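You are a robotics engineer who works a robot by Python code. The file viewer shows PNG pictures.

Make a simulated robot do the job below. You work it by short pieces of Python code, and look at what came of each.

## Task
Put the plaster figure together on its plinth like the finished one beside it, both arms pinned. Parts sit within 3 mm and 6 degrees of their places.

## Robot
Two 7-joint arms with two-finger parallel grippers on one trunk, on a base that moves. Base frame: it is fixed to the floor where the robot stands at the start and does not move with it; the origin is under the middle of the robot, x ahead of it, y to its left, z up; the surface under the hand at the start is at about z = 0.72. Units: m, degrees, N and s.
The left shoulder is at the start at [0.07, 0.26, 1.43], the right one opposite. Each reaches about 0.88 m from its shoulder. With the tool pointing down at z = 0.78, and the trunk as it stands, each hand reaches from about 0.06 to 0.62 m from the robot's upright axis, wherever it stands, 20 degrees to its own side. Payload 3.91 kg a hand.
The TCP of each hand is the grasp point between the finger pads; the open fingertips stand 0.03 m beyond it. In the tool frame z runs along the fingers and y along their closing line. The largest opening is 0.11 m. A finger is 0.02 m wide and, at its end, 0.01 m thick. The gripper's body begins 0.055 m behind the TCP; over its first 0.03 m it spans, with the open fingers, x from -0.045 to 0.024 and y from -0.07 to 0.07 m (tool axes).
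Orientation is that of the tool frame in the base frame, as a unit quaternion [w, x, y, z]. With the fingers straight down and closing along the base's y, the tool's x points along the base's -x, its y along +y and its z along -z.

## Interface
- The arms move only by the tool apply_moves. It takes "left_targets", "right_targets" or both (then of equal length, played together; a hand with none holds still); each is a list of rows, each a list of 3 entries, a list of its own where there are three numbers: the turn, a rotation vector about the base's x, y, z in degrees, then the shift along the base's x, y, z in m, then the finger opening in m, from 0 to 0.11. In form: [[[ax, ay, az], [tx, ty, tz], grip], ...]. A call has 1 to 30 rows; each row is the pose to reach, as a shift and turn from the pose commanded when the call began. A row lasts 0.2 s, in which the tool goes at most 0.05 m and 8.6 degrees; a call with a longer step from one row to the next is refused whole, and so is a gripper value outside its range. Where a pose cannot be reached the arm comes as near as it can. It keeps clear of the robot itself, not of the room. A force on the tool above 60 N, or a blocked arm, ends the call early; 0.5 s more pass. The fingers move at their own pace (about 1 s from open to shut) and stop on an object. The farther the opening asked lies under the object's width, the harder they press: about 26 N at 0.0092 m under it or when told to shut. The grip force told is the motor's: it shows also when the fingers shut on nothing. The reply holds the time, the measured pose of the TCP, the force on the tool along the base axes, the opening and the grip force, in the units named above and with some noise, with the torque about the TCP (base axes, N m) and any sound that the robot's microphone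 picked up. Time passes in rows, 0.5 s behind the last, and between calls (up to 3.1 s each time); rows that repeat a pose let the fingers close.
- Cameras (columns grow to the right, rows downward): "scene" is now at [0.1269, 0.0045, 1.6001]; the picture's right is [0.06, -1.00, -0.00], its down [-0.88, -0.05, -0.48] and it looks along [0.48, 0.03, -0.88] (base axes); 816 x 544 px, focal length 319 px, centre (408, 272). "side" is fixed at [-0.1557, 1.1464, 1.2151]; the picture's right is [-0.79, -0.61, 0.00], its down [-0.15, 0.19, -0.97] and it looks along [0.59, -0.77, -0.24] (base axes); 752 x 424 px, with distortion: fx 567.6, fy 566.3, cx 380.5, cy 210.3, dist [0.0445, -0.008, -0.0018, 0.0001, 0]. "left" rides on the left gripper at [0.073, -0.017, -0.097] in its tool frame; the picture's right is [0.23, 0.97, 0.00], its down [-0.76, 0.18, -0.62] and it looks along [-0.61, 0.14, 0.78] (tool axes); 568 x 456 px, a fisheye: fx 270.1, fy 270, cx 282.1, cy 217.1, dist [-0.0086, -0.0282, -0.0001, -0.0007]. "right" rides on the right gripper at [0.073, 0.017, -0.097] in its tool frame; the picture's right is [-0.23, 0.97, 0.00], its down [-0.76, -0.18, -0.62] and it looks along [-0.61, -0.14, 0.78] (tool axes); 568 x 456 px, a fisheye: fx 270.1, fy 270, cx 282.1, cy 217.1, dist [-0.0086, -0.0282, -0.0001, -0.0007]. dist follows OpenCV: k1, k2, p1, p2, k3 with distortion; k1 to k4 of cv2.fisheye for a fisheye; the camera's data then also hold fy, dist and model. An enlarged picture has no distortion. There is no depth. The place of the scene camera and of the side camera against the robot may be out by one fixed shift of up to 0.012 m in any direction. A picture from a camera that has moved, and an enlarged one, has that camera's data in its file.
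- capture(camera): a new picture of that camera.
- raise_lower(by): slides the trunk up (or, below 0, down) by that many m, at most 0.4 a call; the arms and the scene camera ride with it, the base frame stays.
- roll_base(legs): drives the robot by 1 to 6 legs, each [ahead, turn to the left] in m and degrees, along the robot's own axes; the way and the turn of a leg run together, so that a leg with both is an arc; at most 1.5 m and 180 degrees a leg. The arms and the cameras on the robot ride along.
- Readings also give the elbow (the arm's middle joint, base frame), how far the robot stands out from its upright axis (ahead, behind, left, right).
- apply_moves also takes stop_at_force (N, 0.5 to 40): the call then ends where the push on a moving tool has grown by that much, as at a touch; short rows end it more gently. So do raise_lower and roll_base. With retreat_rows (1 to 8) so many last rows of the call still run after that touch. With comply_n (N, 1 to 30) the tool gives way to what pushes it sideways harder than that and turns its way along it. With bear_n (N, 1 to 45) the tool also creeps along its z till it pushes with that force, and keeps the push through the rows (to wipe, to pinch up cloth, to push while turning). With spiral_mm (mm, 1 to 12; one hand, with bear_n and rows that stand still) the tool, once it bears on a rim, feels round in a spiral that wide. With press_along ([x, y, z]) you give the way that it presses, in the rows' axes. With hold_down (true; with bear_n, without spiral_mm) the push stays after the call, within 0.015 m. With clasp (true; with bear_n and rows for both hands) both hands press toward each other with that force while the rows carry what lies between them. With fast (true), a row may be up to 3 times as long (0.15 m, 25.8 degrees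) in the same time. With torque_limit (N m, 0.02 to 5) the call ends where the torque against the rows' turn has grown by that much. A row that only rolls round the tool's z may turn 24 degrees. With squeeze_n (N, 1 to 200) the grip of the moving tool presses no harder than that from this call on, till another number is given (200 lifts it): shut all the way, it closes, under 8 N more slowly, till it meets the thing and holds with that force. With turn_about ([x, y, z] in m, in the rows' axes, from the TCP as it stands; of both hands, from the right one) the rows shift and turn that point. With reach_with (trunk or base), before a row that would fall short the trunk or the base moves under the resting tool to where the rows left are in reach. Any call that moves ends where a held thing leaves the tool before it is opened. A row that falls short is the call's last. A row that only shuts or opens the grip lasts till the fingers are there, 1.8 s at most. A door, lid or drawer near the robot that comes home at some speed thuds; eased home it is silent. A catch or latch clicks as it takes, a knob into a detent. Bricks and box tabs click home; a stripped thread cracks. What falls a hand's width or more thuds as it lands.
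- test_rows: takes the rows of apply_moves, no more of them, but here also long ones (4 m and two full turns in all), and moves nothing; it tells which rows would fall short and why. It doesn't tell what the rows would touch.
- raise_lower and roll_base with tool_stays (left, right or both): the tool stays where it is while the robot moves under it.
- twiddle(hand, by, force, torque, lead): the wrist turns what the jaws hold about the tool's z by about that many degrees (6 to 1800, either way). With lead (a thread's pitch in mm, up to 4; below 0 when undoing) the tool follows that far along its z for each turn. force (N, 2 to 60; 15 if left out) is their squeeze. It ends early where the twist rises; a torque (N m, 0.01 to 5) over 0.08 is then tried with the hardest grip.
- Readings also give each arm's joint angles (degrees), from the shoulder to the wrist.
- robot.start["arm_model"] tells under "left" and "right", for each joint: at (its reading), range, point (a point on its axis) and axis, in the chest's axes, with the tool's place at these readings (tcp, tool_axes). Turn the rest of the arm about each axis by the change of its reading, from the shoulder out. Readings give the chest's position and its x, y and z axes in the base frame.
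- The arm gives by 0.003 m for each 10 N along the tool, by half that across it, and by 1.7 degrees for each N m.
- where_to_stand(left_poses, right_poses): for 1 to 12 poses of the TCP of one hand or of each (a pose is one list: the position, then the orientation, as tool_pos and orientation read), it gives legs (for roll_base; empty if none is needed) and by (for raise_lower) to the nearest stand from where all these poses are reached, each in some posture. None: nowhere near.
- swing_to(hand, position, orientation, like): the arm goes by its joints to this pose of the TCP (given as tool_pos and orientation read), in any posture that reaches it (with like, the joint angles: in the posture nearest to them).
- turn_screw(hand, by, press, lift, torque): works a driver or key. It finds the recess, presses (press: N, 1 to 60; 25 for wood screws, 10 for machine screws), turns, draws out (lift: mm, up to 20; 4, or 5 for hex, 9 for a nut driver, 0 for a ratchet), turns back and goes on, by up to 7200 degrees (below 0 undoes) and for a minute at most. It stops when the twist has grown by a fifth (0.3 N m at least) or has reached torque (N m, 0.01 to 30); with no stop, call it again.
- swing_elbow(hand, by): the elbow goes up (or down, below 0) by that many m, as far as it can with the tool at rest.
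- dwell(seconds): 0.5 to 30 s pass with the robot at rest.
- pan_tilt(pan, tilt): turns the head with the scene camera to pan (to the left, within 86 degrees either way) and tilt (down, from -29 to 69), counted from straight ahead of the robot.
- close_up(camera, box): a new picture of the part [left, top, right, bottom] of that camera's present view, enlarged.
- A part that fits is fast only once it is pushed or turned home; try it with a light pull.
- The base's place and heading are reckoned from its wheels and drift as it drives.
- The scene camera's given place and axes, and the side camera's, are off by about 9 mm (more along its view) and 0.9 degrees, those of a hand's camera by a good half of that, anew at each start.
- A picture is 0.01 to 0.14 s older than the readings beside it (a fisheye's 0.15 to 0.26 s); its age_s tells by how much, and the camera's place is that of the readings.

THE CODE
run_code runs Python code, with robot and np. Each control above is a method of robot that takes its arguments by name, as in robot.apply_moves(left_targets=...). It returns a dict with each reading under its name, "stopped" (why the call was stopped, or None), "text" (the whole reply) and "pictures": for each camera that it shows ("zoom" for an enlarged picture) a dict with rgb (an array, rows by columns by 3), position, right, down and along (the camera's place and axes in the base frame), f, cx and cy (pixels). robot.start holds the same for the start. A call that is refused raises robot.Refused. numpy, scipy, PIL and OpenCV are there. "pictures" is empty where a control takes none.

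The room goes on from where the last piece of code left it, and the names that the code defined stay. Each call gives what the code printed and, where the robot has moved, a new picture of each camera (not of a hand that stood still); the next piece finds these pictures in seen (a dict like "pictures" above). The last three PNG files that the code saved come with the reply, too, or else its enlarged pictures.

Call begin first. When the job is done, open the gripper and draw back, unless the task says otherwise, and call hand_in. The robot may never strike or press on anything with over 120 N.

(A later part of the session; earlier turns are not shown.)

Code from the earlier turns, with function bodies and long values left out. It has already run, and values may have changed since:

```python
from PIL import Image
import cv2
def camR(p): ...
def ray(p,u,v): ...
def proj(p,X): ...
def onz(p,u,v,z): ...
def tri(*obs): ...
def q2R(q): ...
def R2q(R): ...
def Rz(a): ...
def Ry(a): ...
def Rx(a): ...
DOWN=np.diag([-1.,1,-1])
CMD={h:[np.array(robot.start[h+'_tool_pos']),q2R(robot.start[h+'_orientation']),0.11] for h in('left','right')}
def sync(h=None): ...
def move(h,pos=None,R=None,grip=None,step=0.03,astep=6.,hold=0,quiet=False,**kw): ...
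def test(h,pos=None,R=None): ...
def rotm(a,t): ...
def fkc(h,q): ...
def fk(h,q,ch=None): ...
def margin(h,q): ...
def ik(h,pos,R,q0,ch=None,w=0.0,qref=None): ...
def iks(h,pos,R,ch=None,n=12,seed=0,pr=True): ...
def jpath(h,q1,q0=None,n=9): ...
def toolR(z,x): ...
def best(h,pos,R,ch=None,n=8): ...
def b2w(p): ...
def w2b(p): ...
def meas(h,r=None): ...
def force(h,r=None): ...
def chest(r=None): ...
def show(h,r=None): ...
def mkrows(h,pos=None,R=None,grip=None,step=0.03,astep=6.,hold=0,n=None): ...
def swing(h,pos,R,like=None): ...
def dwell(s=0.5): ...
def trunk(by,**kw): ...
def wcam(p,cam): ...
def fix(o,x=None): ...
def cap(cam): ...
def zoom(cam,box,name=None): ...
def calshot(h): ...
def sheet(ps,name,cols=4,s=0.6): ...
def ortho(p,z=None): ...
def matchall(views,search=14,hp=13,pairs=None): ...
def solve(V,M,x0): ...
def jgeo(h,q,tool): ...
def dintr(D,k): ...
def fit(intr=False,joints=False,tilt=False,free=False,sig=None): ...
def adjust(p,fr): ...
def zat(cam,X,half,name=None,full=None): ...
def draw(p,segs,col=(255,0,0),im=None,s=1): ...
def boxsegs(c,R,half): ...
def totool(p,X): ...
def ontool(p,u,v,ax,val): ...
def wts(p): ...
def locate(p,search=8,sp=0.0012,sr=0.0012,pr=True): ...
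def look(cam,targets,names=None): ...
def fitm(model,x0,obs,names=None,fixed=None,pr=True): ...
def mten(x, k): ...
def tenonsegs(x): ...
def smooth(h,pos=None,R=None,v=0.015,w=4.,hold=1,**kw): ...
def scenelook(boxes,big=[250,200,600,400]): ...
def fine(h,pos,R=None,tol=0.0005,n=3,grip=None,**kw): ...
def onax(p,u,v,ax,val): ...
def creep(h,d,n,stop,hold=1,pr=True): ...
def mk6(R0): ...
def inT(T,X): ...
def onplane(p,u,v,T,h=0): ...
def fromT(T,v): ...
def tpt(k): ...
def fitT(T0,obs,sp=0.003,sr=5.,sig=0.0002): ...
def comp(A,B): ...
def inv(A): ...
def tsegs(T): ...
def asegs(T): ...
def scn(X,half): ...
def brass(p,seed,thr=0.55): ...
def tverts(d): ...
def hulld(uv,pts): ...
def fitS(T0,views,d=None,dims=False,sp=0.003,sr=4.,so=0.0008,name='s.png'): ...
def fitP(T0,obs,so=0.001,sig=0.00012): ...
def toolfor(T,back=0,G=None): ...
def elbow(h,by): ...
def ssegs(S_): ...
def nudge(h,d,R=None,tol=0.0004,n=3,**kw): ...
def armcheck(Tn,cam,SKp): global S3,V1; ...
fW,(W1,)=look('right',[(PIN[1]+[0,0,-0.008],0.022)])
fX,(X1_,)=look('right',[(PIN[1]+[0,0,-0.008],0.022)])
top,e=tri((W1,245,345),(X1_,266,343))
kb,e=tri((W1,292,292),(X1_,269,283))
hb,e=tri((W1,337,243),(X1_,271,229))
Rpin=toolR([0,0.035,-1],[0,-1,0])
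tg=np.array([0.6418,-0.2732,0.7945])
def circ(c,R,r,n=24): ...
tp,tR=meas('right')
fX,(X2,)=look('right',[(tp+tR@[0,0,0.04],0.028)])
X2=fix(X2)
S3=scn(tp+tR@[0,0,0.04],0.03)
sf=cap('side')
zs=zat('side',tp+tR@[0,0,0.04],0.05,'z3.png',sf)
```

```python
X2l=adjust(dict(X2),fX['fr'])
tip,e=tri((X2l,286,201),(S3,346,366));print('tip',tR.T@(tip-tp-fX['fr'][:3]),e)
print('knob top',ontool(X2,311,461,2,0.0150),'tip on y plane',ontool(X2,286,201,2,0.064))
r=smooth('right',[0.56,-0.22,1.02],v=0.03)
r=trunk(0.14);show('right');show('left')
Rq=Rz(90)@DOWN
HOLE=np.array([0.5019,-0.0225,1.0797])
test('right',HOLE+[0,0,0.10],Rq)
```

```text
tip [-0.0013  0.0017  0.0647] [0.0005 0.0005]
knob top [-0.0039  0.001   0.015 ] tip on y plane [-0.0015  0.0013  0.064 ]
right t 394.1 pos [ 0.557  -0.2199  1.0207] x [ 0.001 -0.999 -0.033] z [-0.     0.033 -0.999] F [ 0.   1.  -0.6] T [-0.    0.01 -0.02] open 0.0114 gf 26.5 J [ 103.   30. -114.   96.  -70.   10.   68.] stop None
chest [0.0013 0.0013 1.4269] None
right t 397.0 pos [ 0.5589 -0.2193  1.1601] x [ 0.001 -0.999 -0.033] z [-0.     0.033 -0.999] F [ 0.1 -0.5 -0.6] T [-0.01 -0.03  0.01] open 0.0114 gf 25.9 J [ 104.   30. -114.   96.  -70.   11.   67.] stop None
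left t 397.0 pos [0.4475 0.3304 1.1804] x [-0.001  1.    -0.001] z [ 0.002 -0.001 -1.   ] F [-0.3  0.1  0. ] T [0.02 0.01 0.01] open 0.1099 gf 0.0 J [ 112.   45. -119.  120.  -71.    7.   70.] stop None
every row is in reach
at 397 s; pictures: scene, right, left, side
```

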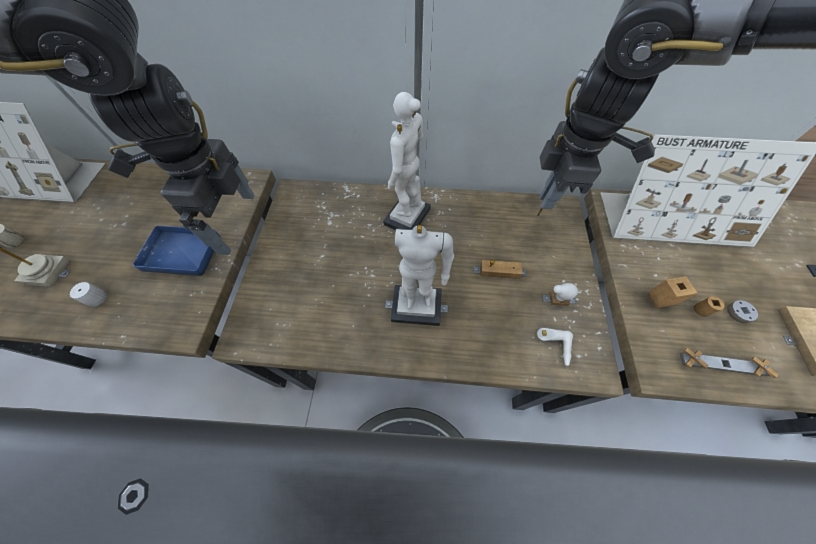

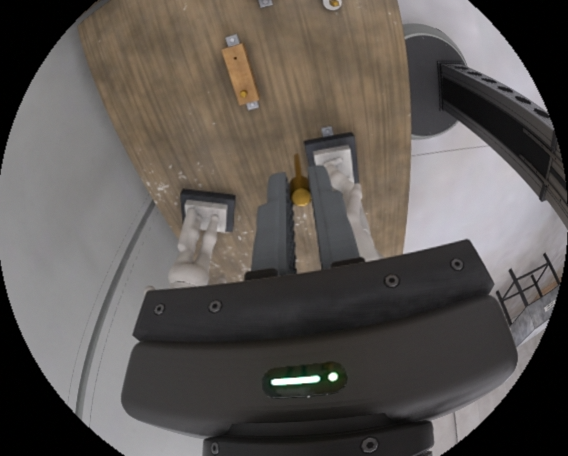

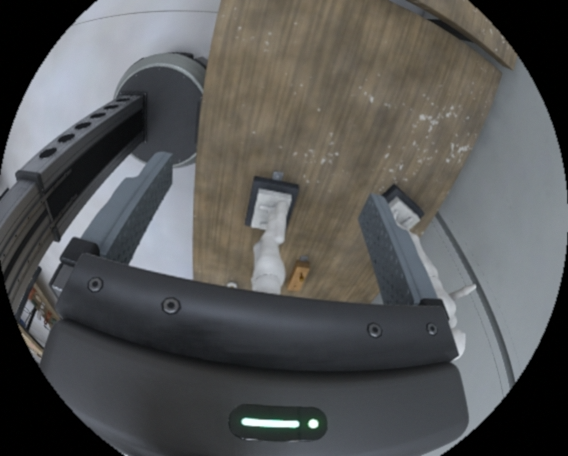

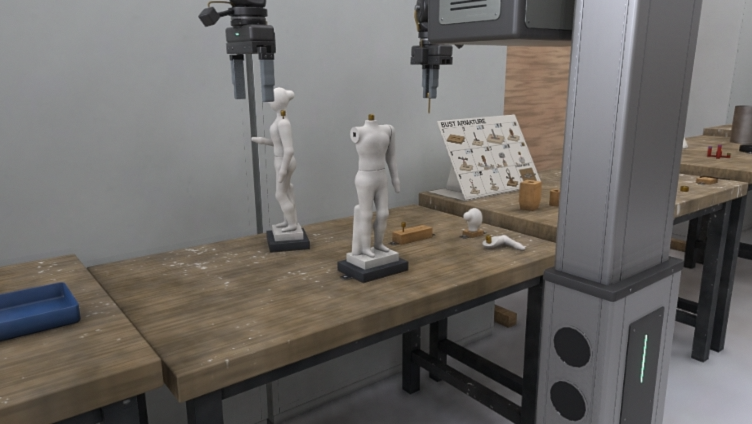

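```python
TIPt=np.array([-0.0013,0.0013,0.0655])
r=smooth('right',HOLE-Rq@TIPt+[0,0,0.045],Rq,v=0.025)
r=smooth('right',HOLE-Rq@TIPt+[0,0,0.007],Rq,v=0.01)
fine('right',HOLE-Rq@TIPt+[0,0,0.007],Rq,n=2)
def pinlook(h,H):
    global X2,S3,zs,fX
    tp,tR=meas(h)
    fX,(X2,)=look(h,[(H+[0,0,0.008],0.018)])
    S3=scn(H+[0,0,0.012],0.025)
    zs=zat('side',H+[0,0,0.02],0.05)
    Image.fromarray(X2['rgb']).save('z1.png');Image.fromarray(S3['rgb']).save('z2.png');Image.fromarray(zs['rgb']).save('z3.png')
pinlook('right',HOLE)
```

```text
right t 399.8 pos [ 0.5027 -0.0244  1.1911] x [-0.002 -1.     0.002] z [ 0.003 -0.002 -1.   ] F [-0.4  0.2 -0.9] T [-0.03 -0.03 -0.01] open 0.0114 gf 26.0 J [ 106.    5. -110.   96.  -70.   14.   93.] stop None
right t 401.4 pos [ 0.5023 -0.0226  1.1519] x [-0.002 -1.    -0.   ] z [ 0.003  0.    -1.   ] F [ 1.5 -0.   0.6] T [-0.02 -0.03  0.  ] open 0.0114 gf 26.2 J [ 102.    4. -111.   95.  -68.   10.   93.] stop None
right t 404.2 pos [ 0.5042 -0.0229  1.1515] x [ 0.004 -1.    -0.001] z [-0.004  0.001 -1.   ] F [-0.7  0.5 -0.8] T [ 0.01 -0.01 -0.02] open 0.0114 gf 25.9 J [ 102.    4. -112.   94.  -68.   11.   92.] stop None
locate right 27 corr [ 1.5  1.3 -0.7  0.8  0.6 -1.1] med mm 0.14
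locate scene 98 corr [-0.1  0.2  0.  -0.2 -0.2 -0. ] med mm 0.09
at 404 s; pictures: scene, right, side, z1.png, z2.png, z3.png
```

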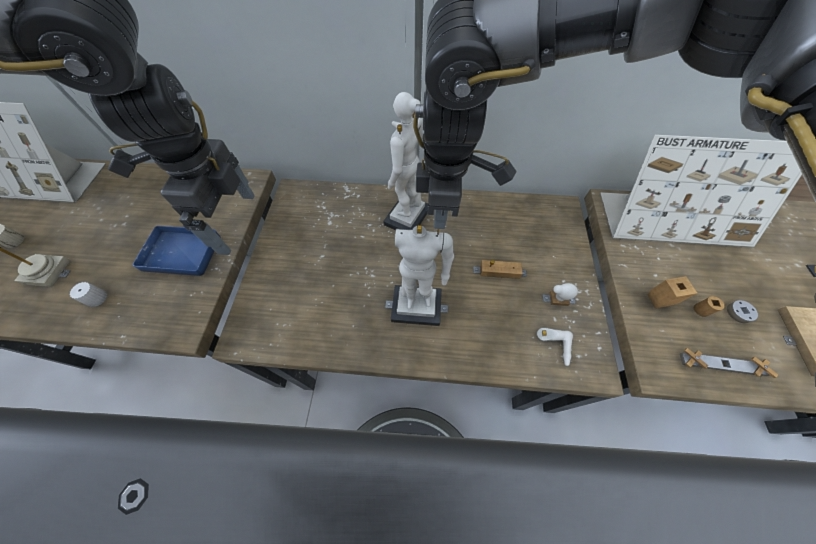

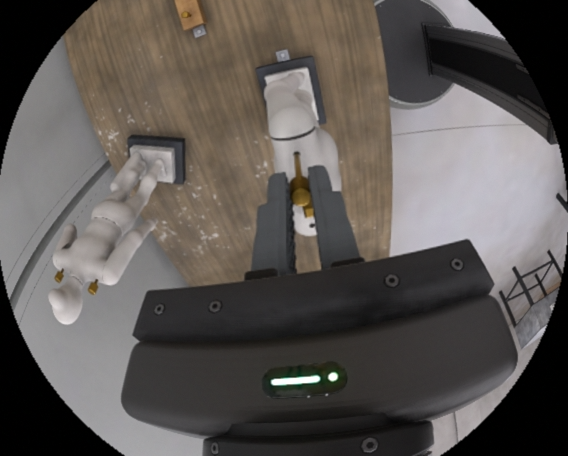

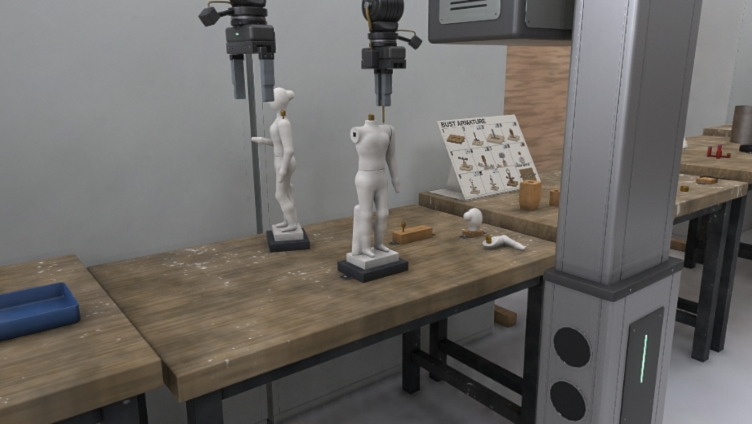

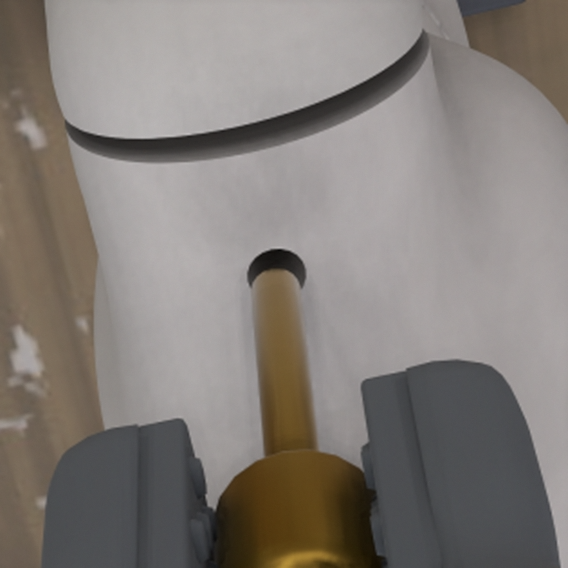

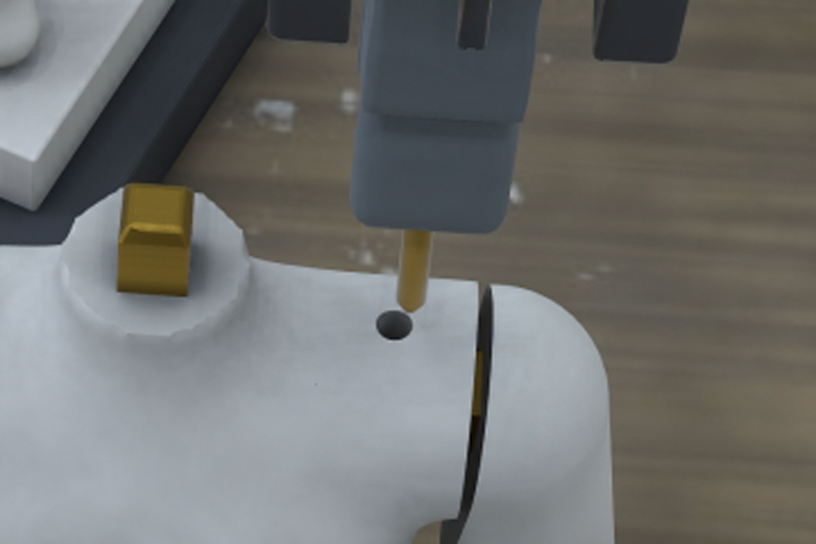

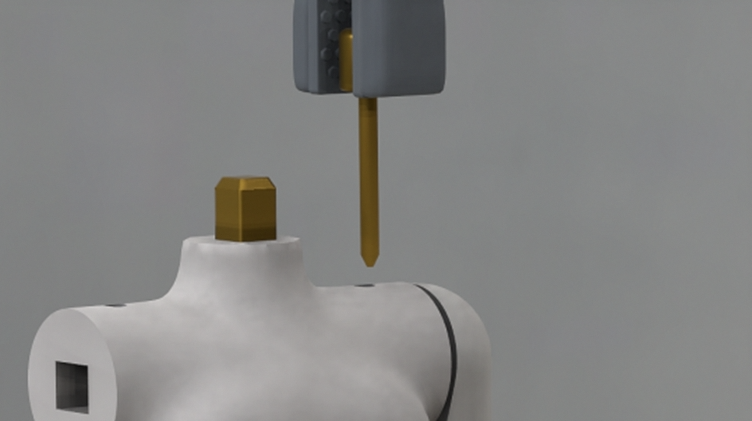

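```python
def lplane(p,a,b):
    o,d1=ray(p,*a);_,d2=ray(p,*b);n=np.cross(d1,d2);return o,n/np.linalg.norm(n)
def pinaxis(views):
    "views: (picture, shaft point, shaft point, hole)"
    Pn=[lplane(p,a,b) for p,a,b,h in views];H,e=tri(*[(p,*h) for p,a,b,h in views])
    ax=np.cross(Pn[0][1],Pn[1][1]);ax/=np.linalg.norm(ax)*np.sign(ax[2])
    A=[];B=[]
    for (p,a,b,h),(o,n) in zip(views,Pn):
        oo,d=ray(p,*h);Hv=oo+d*((H-oo)@d);A.append(n[:2]);B.append(n@(o-Hv))
    off=np.linalg.solve(np.array(A),np.array(B))
    print('hole',H,e,'axis up',ax,'pin minus hole mm',off*1000);return H,ax,off
H,ax,off=pinaxis([(X2,(290,447),(277,290),(276.5,275)),(S3,(416,234),(411.5,303),(394,324.5))])
for a,b in[((368,100),(370,255)),((216,192),(216,238)),((276,192),(277,236))]:
    o,n=lplane(zs,a,b);print(n,np.degrees(np.arcsin(n[2])))
```

```text
hole [ 0.5017 -0.0215  1.0809] [0.0006 0.0006] axis up [0.0141 0.034  0.9993] pin minus hole mm [-0.2079 -2.3089]
[ 0.6094  0.7927 -0.0142] -0.8163044911986443
[0.59   0.8074 0.0052] 0.29780539352037905
[ 0.5964  0.8024 -0.0203] -1.16141164259744
at 404 s; pictures: none, as the robot has not moved
```

```python
def shaft(p,a,b,w,ch='y'):
    f=cv2.GaussianBlur(p['rgb'].astype(np.float32),(0,0),0.8);s=(f[...,0]-f[...,2])/(f[...,0]+6);us=[];vs=[]
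    for v in range(int(min(a[1],b[1])),int(max(a[1],b[1]))):
        u0=a[0]+(b[0]-a[0])*(v-a[1])/(b[1]-a[1]);lo=int(u0-w);x=s[v,lo:int(u0+w)+1];c=int(u0)-lo
        thr=0.5*(x[c-2:c+3].mean()*0.6+max(x[:3].mean(),x[-3:].mean())*1.4)
        i=c
        while i>0 and x[i]>thr:i-=1
        j=c
        while j<len(x)-1 and x[j]>thr:j+=1
        if i==0 or j==len(x)-1 or i==j: continue
        l=i+(thr-x[i])/(x[i+1]-x[i]);r_=j-(thr-x[j])/(x[j-1]-x[j]);us.append(lo+(l+r_)/2);vs.append(v)
    k=np.polyfit(vs,us,1);print('  n',len(us),'rms',np.std(np.polyval(k,vs)-us).round(2))
    return (np.polyval(k,a[1]),a[1]),(np.polyval(k,b[1]),b[1])
lX=shaft(X2,(290,440),(277,300),42);lS=shaft(S3,(416,238),(412,275),24);lZ=shaft(zs,(368,105),(370,250),18);lN=shaft(zs,(246,194),(246,236),42);print(lX,lS,lZ,lN)
for l in(lZ,lN):
    o,n=lplane(zs,*l);print(n,np.degrees(np.arcsin(n[2])))
print('neck in scene',np.degrees(np.arcsin(lplane(S3,*shaft(S3,(154,250),(153,290),50))[1][2])))
H,ax,off=pinaxis([(X2,*lX,(276.5,275)),(S3,*lS,(394,324.5))])
zw=zoom('side',[200,0,320,230],'z3.png')
```

```text
n 140 rms 0.09
  n 37 rms 0.06
  n 145 rms 0.02
  n 42 rms 0.03
((np.float64(289.76335387744496), 440), (np.float64(276.21787654795554), 300)) ((np.float64(417.02243736560104), 238), (np.float64(412.8984267776077), 275)) ((np.float64(367.3815138119935), 105), (np.float64(369.48951956211835), 250)) ((np.float64(245.0489934200993), 194), (np.float64(245.31917597718638), 236))
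[ 0.6093  0.7928 -0.0159] -0.9096221650395994
[ 0.5935  0.8048 -0.0025] -0.1441258462124595
  n 40 rms 0.08
neck in scene 0.15288960487016573
hole [ 0.5017 -0.0215  1.0809] [0.0006 0.0006] axis up [0.0038 0.0064 1.    ] pin minus hole mm [ 0.039  -1.9166]
at 404 s; pictures: z3.png
```

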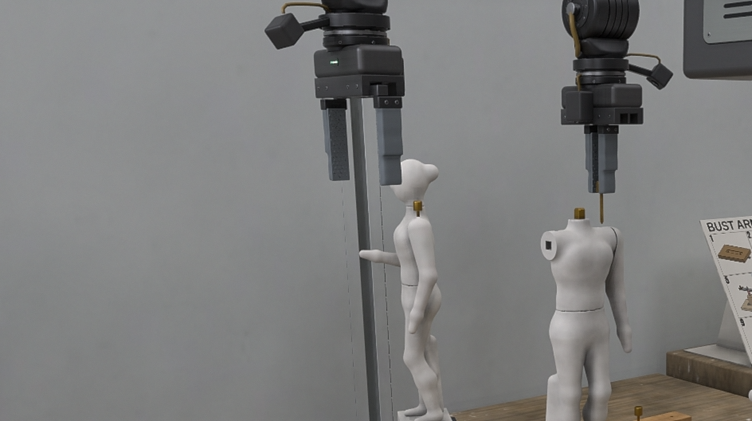

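```python
nudge('right',[0,0.0018,-0.002],tol=0.0005,n=3)
pinlook('right',HOLE)
```

```text
right t 408.2 pos [ 0.5039 -0.0201  1.1499] x [ 0.004 -1.     0.   ] z [-0.003 -0.    -1.   ] F [-0.2 -0.6  0. ] T [-0.05  0.04  0.01] open 0.0114 gf 26.0 J [ 102.    3. -112.   94.  -68.   11.   92.] stop None
locate right 28 corr [-0.1  0.4 -0.2  0.7  0.2  0.3] med mm 0.14
locate scene 96 corr [-0.1  0.3  0.  -0.2 -0.2 -0. ] med mm 0.09
at 408 s; pictures: scene, side, z1.png, z2.png, z3.png
```

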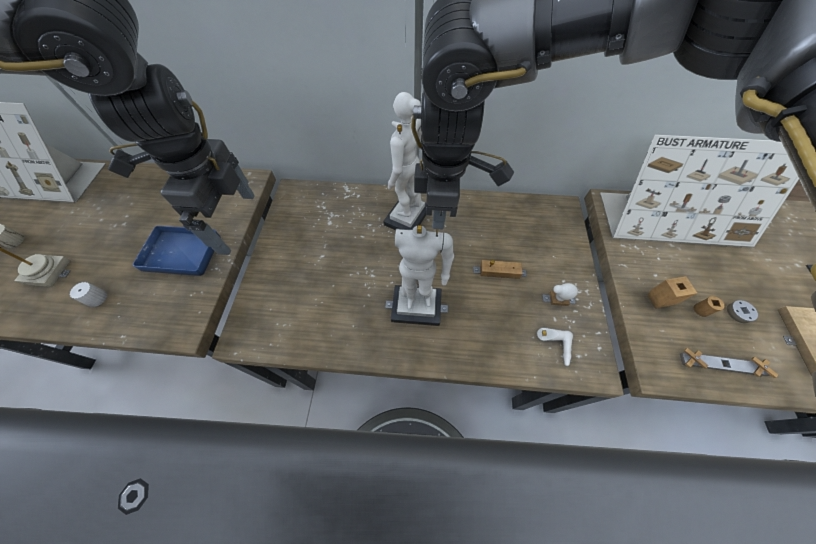

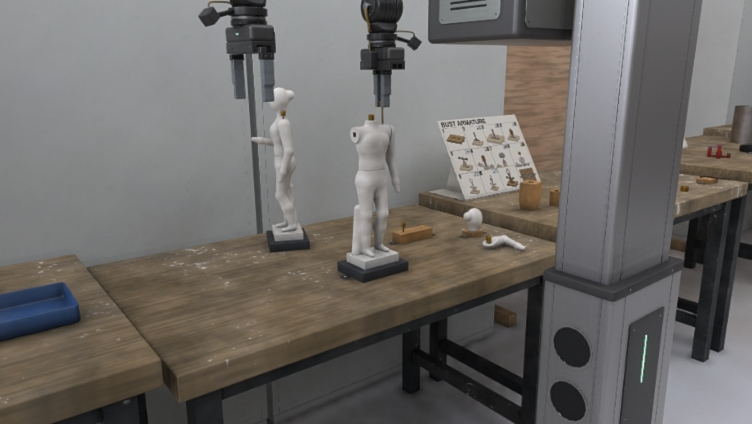

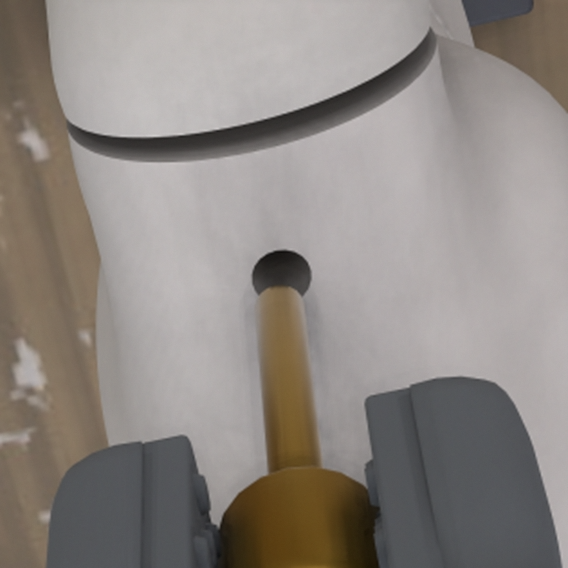

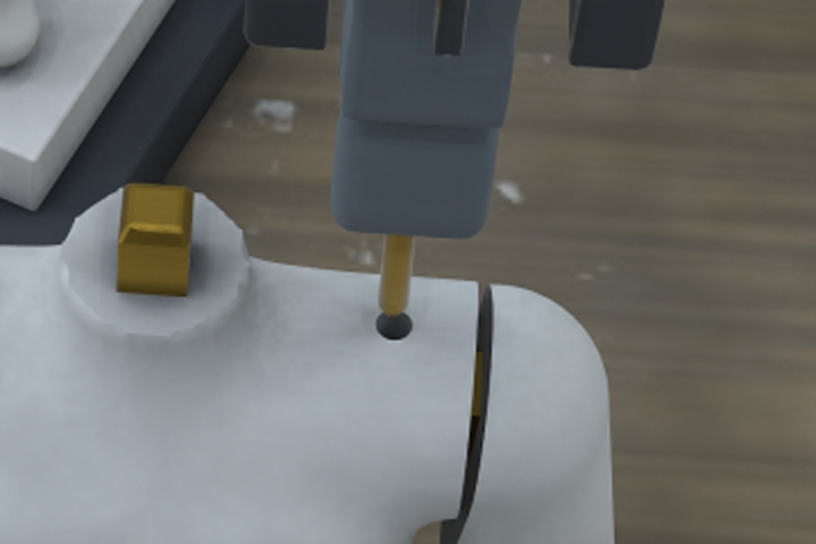

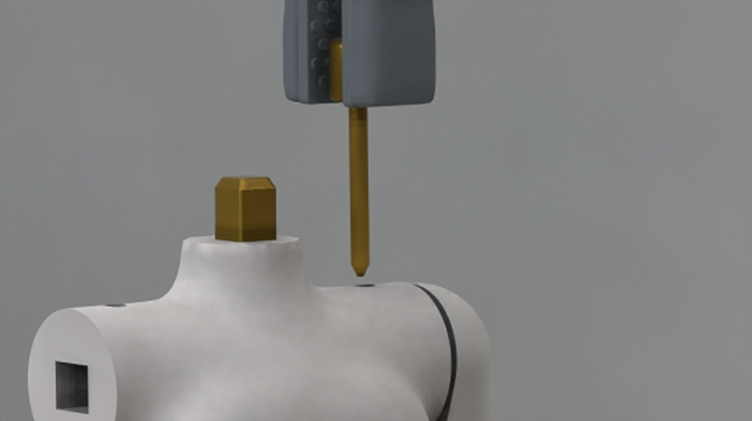

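```python
sync('right');p0=meas('right')
r=move('right',p0[0]+[-0.0002,-0.0005,-0.012],step=0.002,stop_at_force=2.5)
if not r['stopped']:
    creep('right',[0,0,-0.002],10,lambda F,p:F[2]>3.5,hold=1)
dwell(0.6);show('right');print('went',meas('right')[0]-p0[0])
pinlook('right',HOLE)
```

```text
right t 410.1 pos [ 0.5033 -0.0214  1.1379] x [ 0.004 -1.     0.   ] z [-0.003 -0.    -1.   ] F [ 0.  -0.4 -0.7] T [ 0.03 -0.   -0.03] open 0.0114 gf 25.7 J [ 100.    3. -112.   93.  -68.   10.   91.] stop None
0 [ 0.5035 -0.0221  1.1365] [ 0.1 -0.3  0. ] [-0.01  0.09  0.03] cmd [ 0.5037 -0.0206  1.1359]
1 [ 0.5041 -0.0225  1.1347] [ 0.1 -0.2 -0.1] [-0.04  0.05  0.  ] cmd [ 0.5037 -0.0206  1.1339]
2 [ 0.5042 -0.0212  1.1319] [-0.9 -0.9  0.6] [-0.04  0.03 -0.06] cmd [ 0.5037 -0.0206  1.1319]
3 [ 0.5034 -0.0212  1.1295] [-0.8  0.1  0.3] [-0.03  0.04  0.02] cmd [ 0.5037 -0.0206  1.1299]
4 [ 0.5037 -0.0221  1.1277] [ 0.3 -0.8 -0.2] [-0.05 -0.    0.02] cmd [ 0.5037 -0.0206  1.1279]
5 [ 0.5037 -0.0222  1.1264] [ 0.  -0.5 -0.4] [-0.06  0.02  0.01] cmd [ 0.5037 -0.0206  1.1259]
6 [ 0.5033 -0.0214  1.1242] [-0.7 -0.9 -0.4] [-0.03  0.04  0.05] cmd [ 0.5037 -0.0206  1.1239]
7 [ 0.503  -0.0195  1.1227] [-0.2 -0.4  0.9] [-0.06  0.03 -0.01] cmd [ 0.5037 -0.0206  1.1219]
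8 [ 0.5028 -0.023   1.1192] [-1.2 -0.4  1. ] [0.01 0.01 0.02] cmd [ 0.5037 -0.0206  1.1199]
9 [ 0.5036 -0.0225  1.1173] [0.2 0.1 0. ] [ 0.02 -0.   -0.01] cmd [ 0.5037 -0.0206  1.1179]
right t 416.2 pos [ 0.5036 -0.0224  1.1173] x [ 0.002 -1.    -0.002] z [-0.003  0.002 -1.   ] F [-0.6 -0.4 -0.8] T [-0.03  0.01 -0.01] open 0.0114 gf 25.9 J [  98.    3. -113.   92.  -67.    8.   91.] stop None
went [-0.0003 -0.0024 -0.0326]
locate right 26 corr [ 1.2  0.9 -0.3  0.3  0.7 -1. ] med mm 0.13
locate scene 99 corr [-0.1  0.2  0.  -0.2 -0.2 -0. ] med mm 0.1
at 416 s; pictures: scene, right, side, z1.png, z2.png, z3.png
```

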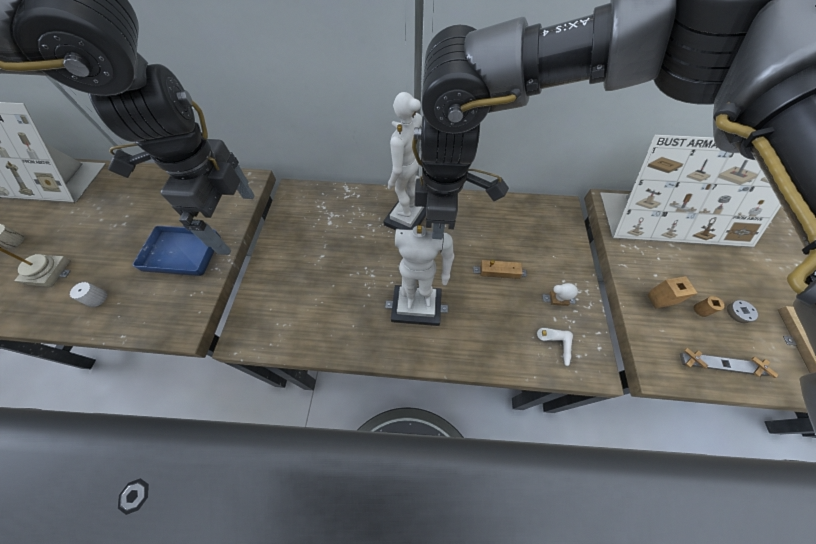

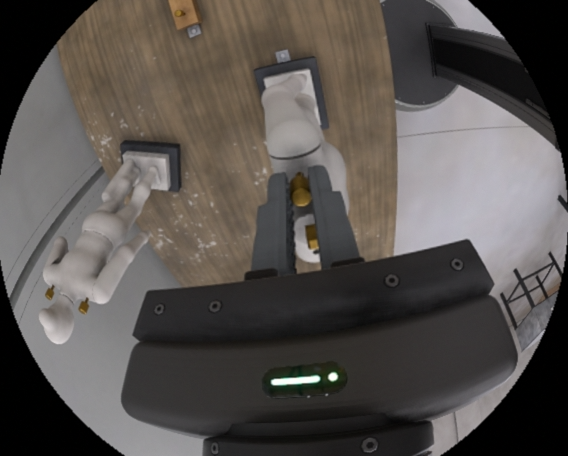

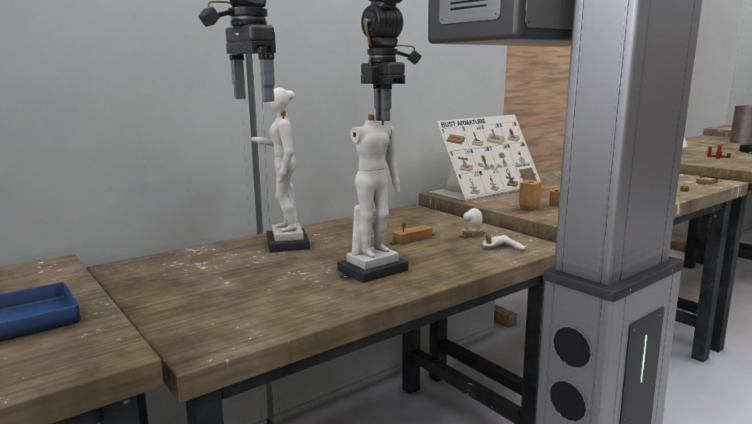

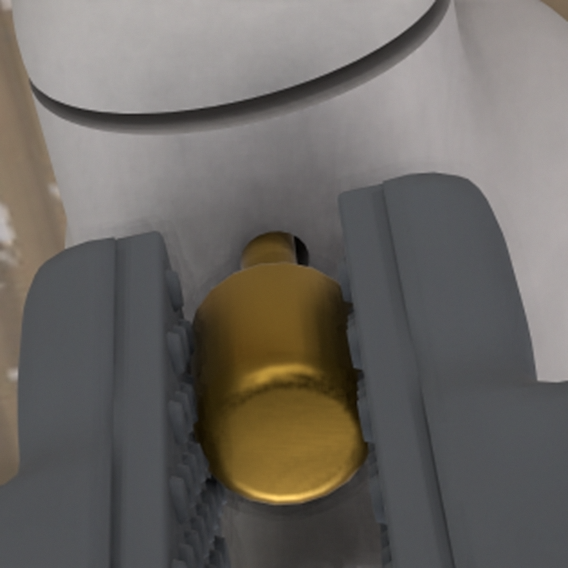

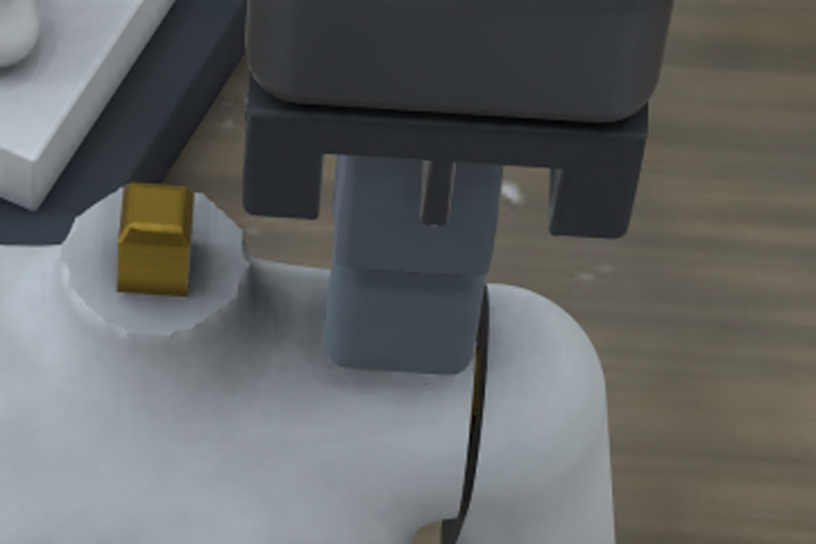

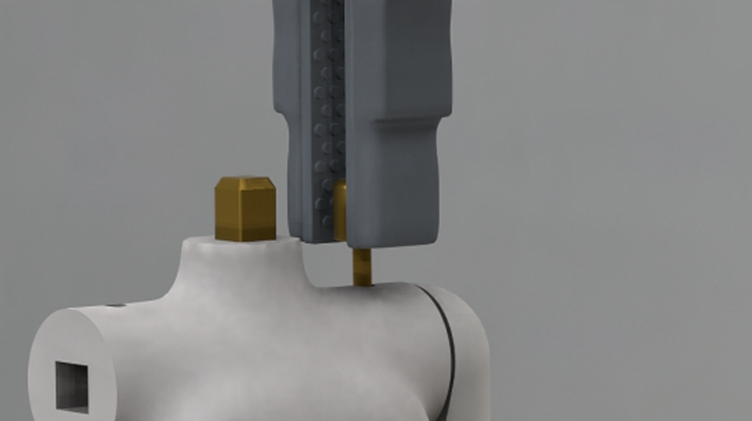

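```python
creep('right',[0,0,-0.001],7,lambda F,p:F[2]>3.0,hold=2)
dwell(0.6);show('right')
zs=zat('side',HOLE+[0,0,0.02],0.05,'z3.png')
```

```text
0 [ 0.5041 -0.0227  1.1165] [-1.3 -0.8  0.1] [0.   0.03 0.01] cmd [ 0.5037 -0.0206  1.1169]
1 [ 0.5041 -0.0224  1.1162] [ 0.4 -2.4  1.4] [-0.07  0.04  0.  ] cmd [ 0.5037 -0.0206  1.1159]
2 [ 0.5041 -0.0224  1.1161] [-0.6 -1.   2.4] [-0.02  0.03  0.04] cmd [ 0.5037 -0.0206  1.1149]
3 [ 0.5041 -0.0225  1.1161] [ 0.1 -1.9  5. ] [-0.03  0.02  0.02] cmd [ 0.5037 -0.0206  1.1139]
right t 419.6 pos [ 0.5041 -0.0225  1.1161] x [ 0.002 -1.     0.   ] z [-0.003 -0.    -1.   ] F [-0.5 -1.8  4.8] T [-0.04  0.02 -0.01] open 0.0114 gf 25.4 J [  98.    3. -113.   92.  -67.    8.   91.] stop None
at 420 s; pictures: scene, side, z3.png
```

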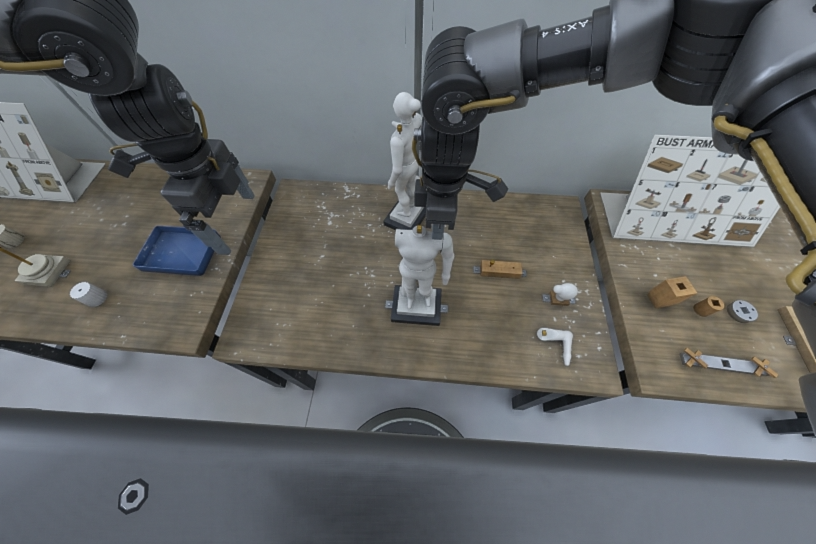

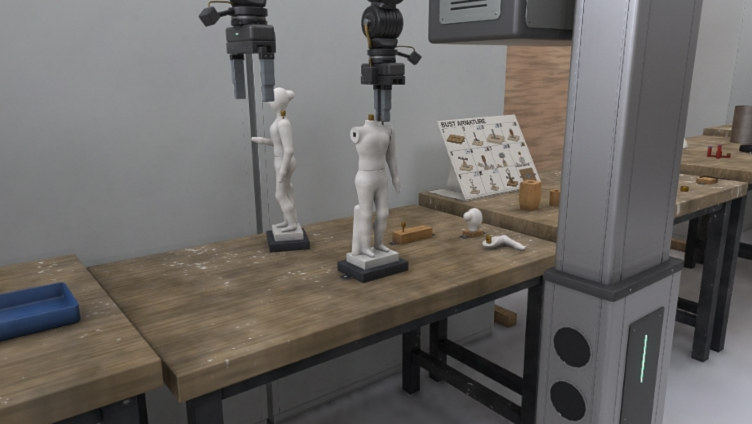

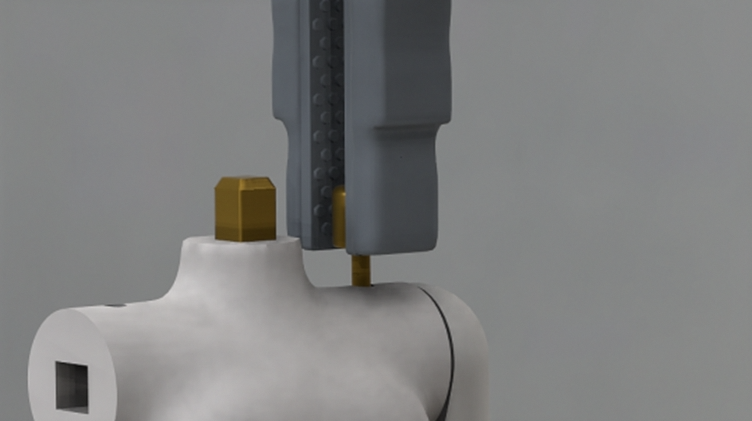

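```python
r=move('right',CMD['right'][0]+[0,-0.001,0.0015],hold=2)
r=move('right',grip=0.03,hold=2)
r=move('right',CMD['right'][0]+[0,-0.001,0.06],step=0.01);dwell(0.8);sync()
BA=np.array([0.44,-0.335,0.745])
r=move('right',[0.47,-0.25,1.17],None,grip=0.11)
S3=scn(HOLE+[0,0.02,0.0],0.06);Image.fromarray(S3['rgb']).save('z1.png')
zs=zoom('side',[265,95,415,160],'z2.png')
r=move('right',[0.43,-0.36,0.98],Rz(90)@DOWN)
r=trunk(-0.12)
r=move('right',[0.43,-0.36,0.86],Rz(90)@DOWN);dwell(0.7)
fO,(O1,O2)=look('right',[([0.41,-0.38,0.735],0.085),(BA+[0,0,0.005],0.025)])
r=move('right',[0.42,-0.36,0.86],Rz(175)@DOWN,astep=8);dwell(0.7)
fP,(P1,P2)=look('right',[([0.41,-0.38,0.735],0.085),(BA+[0,0,0.005],0.025)])
sheet([O1,O2,P1,P2],'s.png',cols=2,s=1)
```

```text
right t 420.3 pos [ 0.5041 -0.0229  1.116 ] x [ 0.004 -1.    -0.002] z [-0.003  0.002 -1.   ] F [-0.8  0.2  1.4] T [ 0.04  0.02 -0.01] open 0.0114 gf 26.4 J [  98.    3. -113.   92.  -67.    7.   91.] stop None
right t 421.5 pos [ 0.504  -0.0223  1.1168] x [ 0.004 -1.    -0.002] z [-0.003  0.002 -1.   ] F [0.3 0.2 0.1] T [-0.03 -0.02  0.  ] open 0.0303 gf 0.2 J [  98.    3. -113.   92.  -67.    7.   91.] stop None
right t 423.3 pos [ 0.5031 -0.0208  1.1757] x [ 0.004 -1.    -0.001] z [-0.002  0.001 -1.   ] F [ 0.3 -0.3 -0.1] T [ 0.01 -0.02  0.  ] open 0.0303 gf 0.0 J [ 104.    4. -110.   95.  -70.   12.   92.] stop None
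  !! stopped None err 0.0041 0.16
right t 426.9 pos [ 0.4699 -0.2541  1.1701] x [ 0.004 -1.    -0.003] z [-0.     0.003 -1.   ] F [-0.1  0.4  0.1] T [ 0.    0.   -0.03] open 0.1102 gf 0.0 J [ 109.   38. -118.  119.  -69.    6.   80.] stop None
locate scene 99 corr [-0.1  0.1  0.  -0.1 -0.3 -0.1] med mm 0.1
  !! stopped None err 0.004 0.26
right t 429.7 pos [ 0.4282 -0.3636  0.9802] x [ 0.004 -1.    -0.003] z [-0.     0.003 -1.   ] F [-0.1  1.  -0.6] T [ 0.03 -0.01  0.01] open 0.1102 gf 0.0 J [  85.   52. -124.  108.  -54.  -14.   54.] stop None
chest [0.0014 0.0013 1.3069] None
right t 433.2 pos [ 0.4312 -0.3601  0.8574] x [-0.008 -1.     0.007] z [-0.001 -0.007 -1.   ] F [ 0.1 -0.5  0.1] T [-0.   -0.03 -0.02] open 0.1102 gf 0.0 J [  84.   51. -124.  108.  -54.  -15.   56.] stop None
locate right 12 corr [ 0.3  0.5 -0.3 -0.   0.8 -0.7] med mm 0.07
right t 436.7 pos [ 0.42   -0.3611  0.8577] x [ 0.996 -0.092  0.005] z [ 0.004 -0.004 -1.   ] F [ 1.  -0.5  0.1] T [-0.01  0.01  0.  ] open 0.1102 gf 0.1 J [  84.   52. -123.  110.  -54.  -16.  -29.] stop None
locate right 13 corr [-0.  -0.8 -1.  -0.3  0.1  1. ] med mm 0.05
at 437 s; pictures: scene, right, left, side, z1.png, z2.png, s.png
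```

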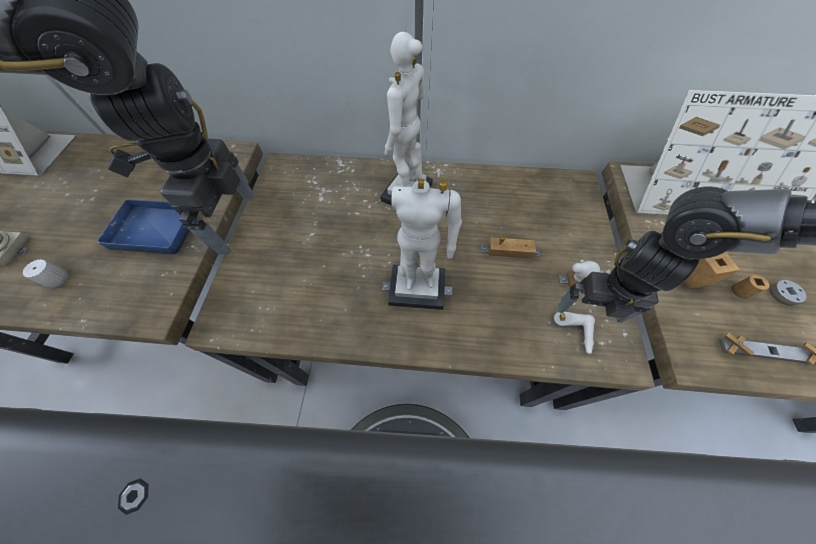

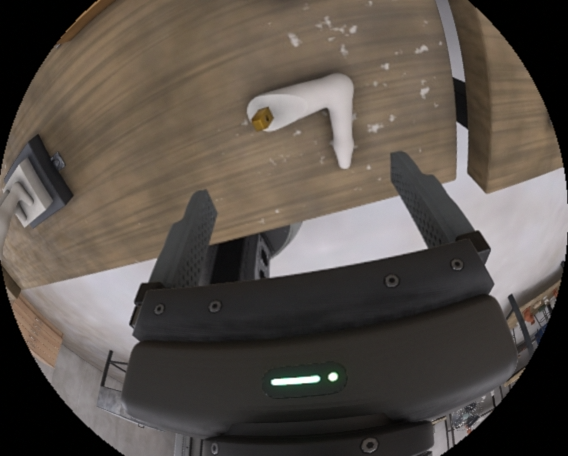

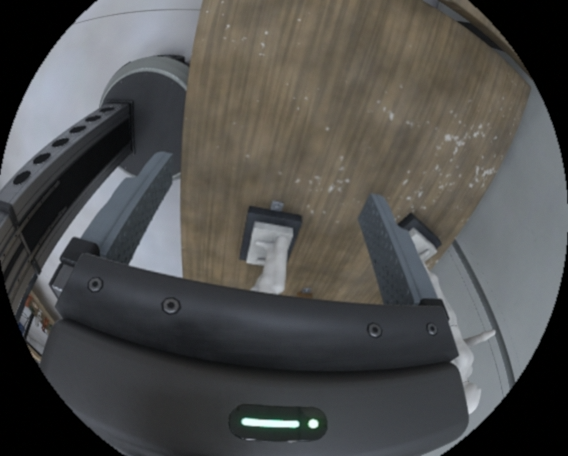

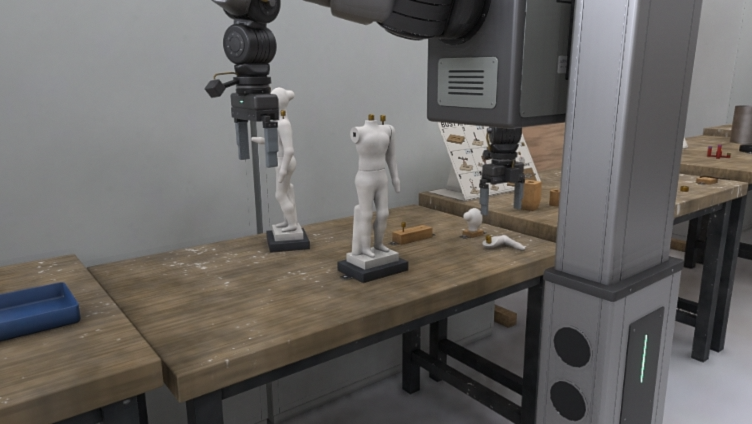

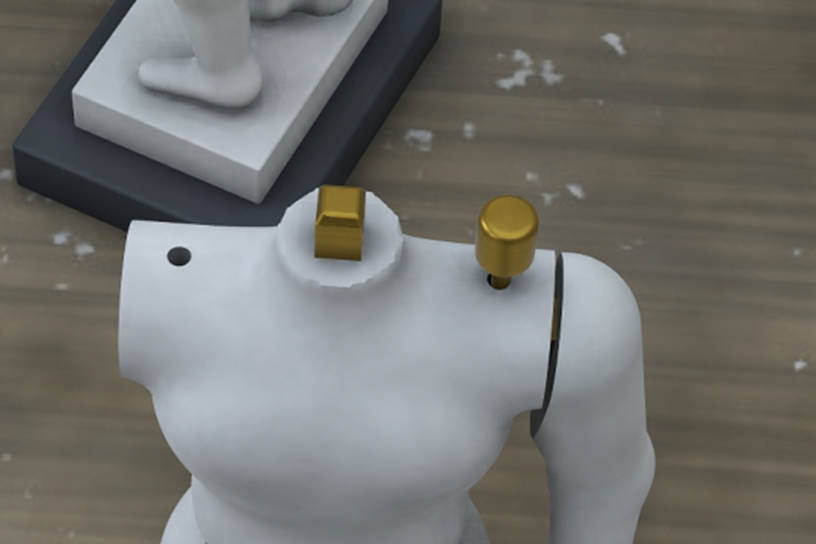

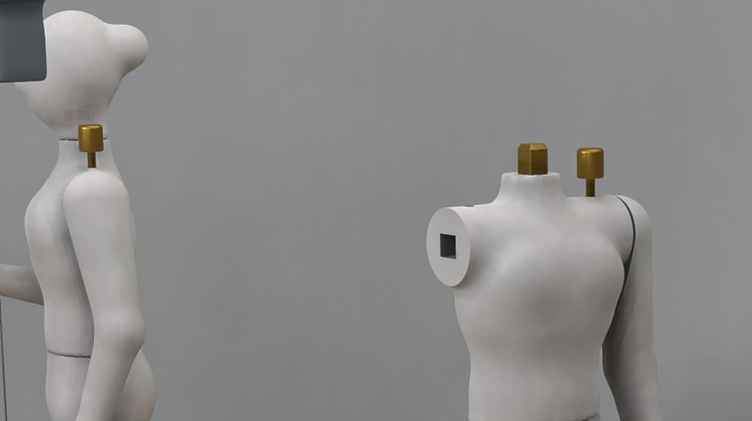

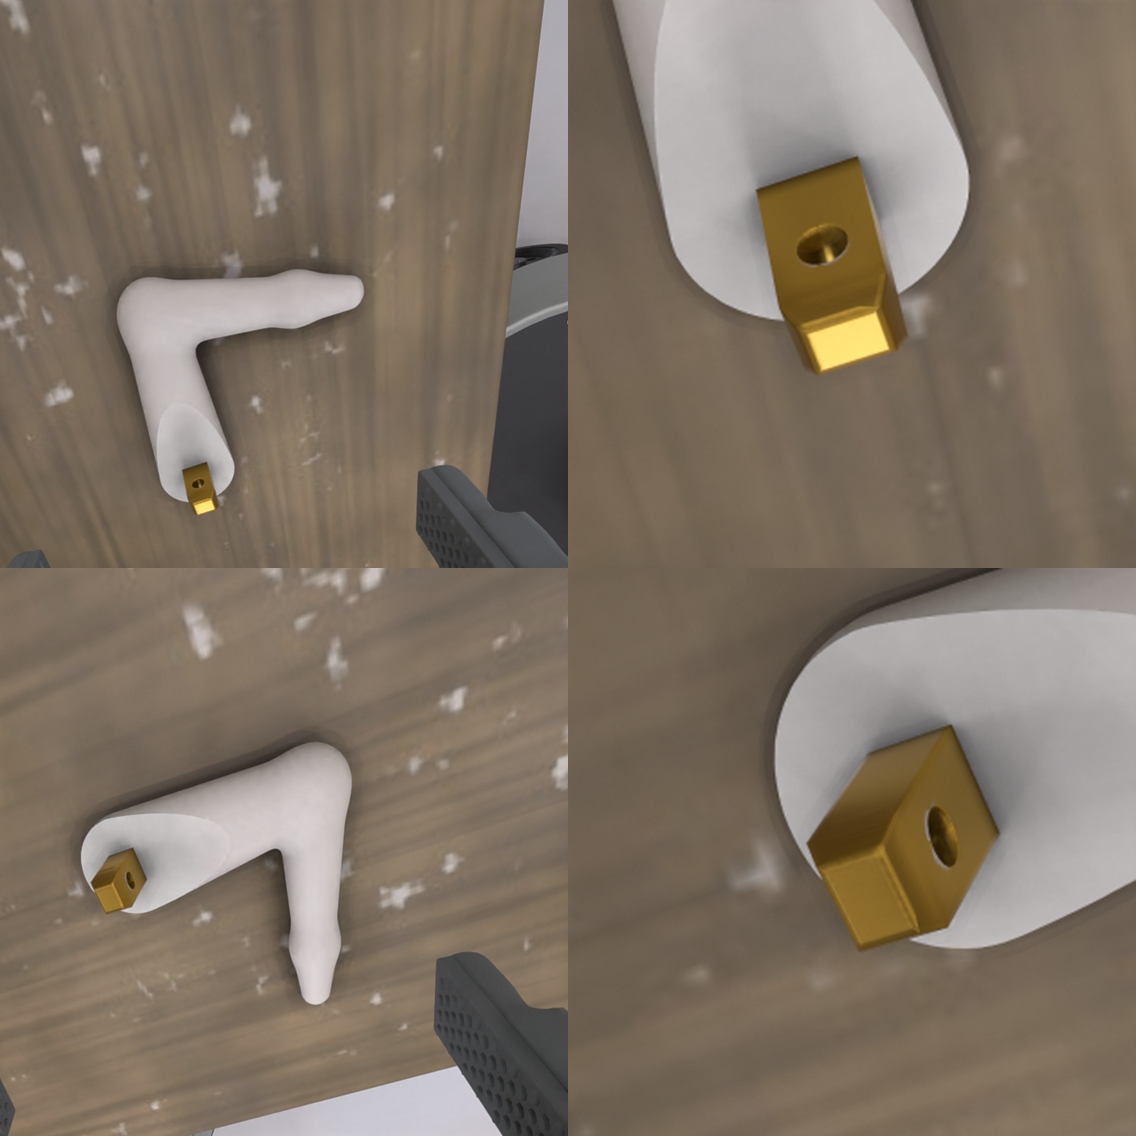

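```python
TB=fitT((np.array([0.44,-0.335,0.745]),toolR([0,0,1],[0,1,0])),[(O2,(-1,-1,0),189,189),(O2,(-1,1,0),290,157),(O2,(-1,-1,1),217,320),(O2,(-1,1,1),322,279),(O2,(1,1,1),339,335),(O2,('h',-1),254,246),
 (P2,(1,-1,0),301,185),(P2,(-1,-1,0),382,157),(P2,(-1,1,0),432,266),(P2,(1,-1,1),240,276),(P2,(-1,1,1),378,360),(P2,('h',-1),374,268)],sp=0.02,sr=30)
brass.__defaults__=(0.48,)
TB,_,_=fitS(TB,[O2,P2],name='z1.png');print(TB)
pts={}
for nm,ob in dict(elbow=[(O1,152,312),(P1,316,209)],wrist=[(O1,296,298),(P1,315,372)],tip=[(O1,349,292),(P1,315,422)]).items():
    X,e=tri(*ob);pts[nm]=inT(TB,X);print(nm,X,e,'in T',inT(TB,X))
ELB,WRI,TIP=pts['elbow'],pts['wrist'],pts['tip']
S0=np.array([0,0,-0.005]);f=0.046/-ELB[0]
gB=fromT(TB,S0+(ELB-S0)*f);axB=TB[1]@(ELB-S0);RgB=toolR([0,0,-1],axB);print(gB,axB,RgB)
sheet([draw(p,boxsegs(gB,RgB,np.array([0.01,0.0145,0.001]))+asegs(TB)) for p in(O1,P1)],'s.png',cols=2,s=1)
```

```text
shift mm [ 2.2 -7.9 -3. ] turn [-4.4 18.7  3.9] res [0.32 0.5  1.04 0.5  0.3  0.04 0.12 0.24 0.07 0.68 0.61 0.47]
  view right med mm 0.14 offset [0.2 0.3 0.3]
  view right med mm 0.153 offset [-0.2 -0.3 -0.4]
shift [-0.   0.6 -1.6] turn [ 0.  -1.6 -0.5] 
(array([ 0.4422, -0.3423,  0.7404]), array([[-0.0494, -0.9953, -0.0839],
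       [ 0.9544, -0.0718,  0.2897],
       [-0.2944, -0.0657,  0.9534]]))
elbow [ 0.4458 -0.4101  0.7318] [0.0018 0.0018] in T [-0.0623  0.0018 -0.0281]
wrist [ 0.389  -0.4005  0.73  ] [0.001 0.001] in T [-0.0498  0.0578 -0.0223]
tip [ 0.3682 -0.3971  0.7305] [0.0002 0.0002] in T [-0.0457  0.0782 -0.0191]
[ 0.445  -0.3927  0.7328] [ 0.0032 -0.0663 -0.0038] [[ 0.0487 -0.9988  0.    ]
 [-0.9988 -0.0487  0.    ]
 [ 0.     -0.     -1.    ]]
at 437 s; pictures: z1.png, s.png
```

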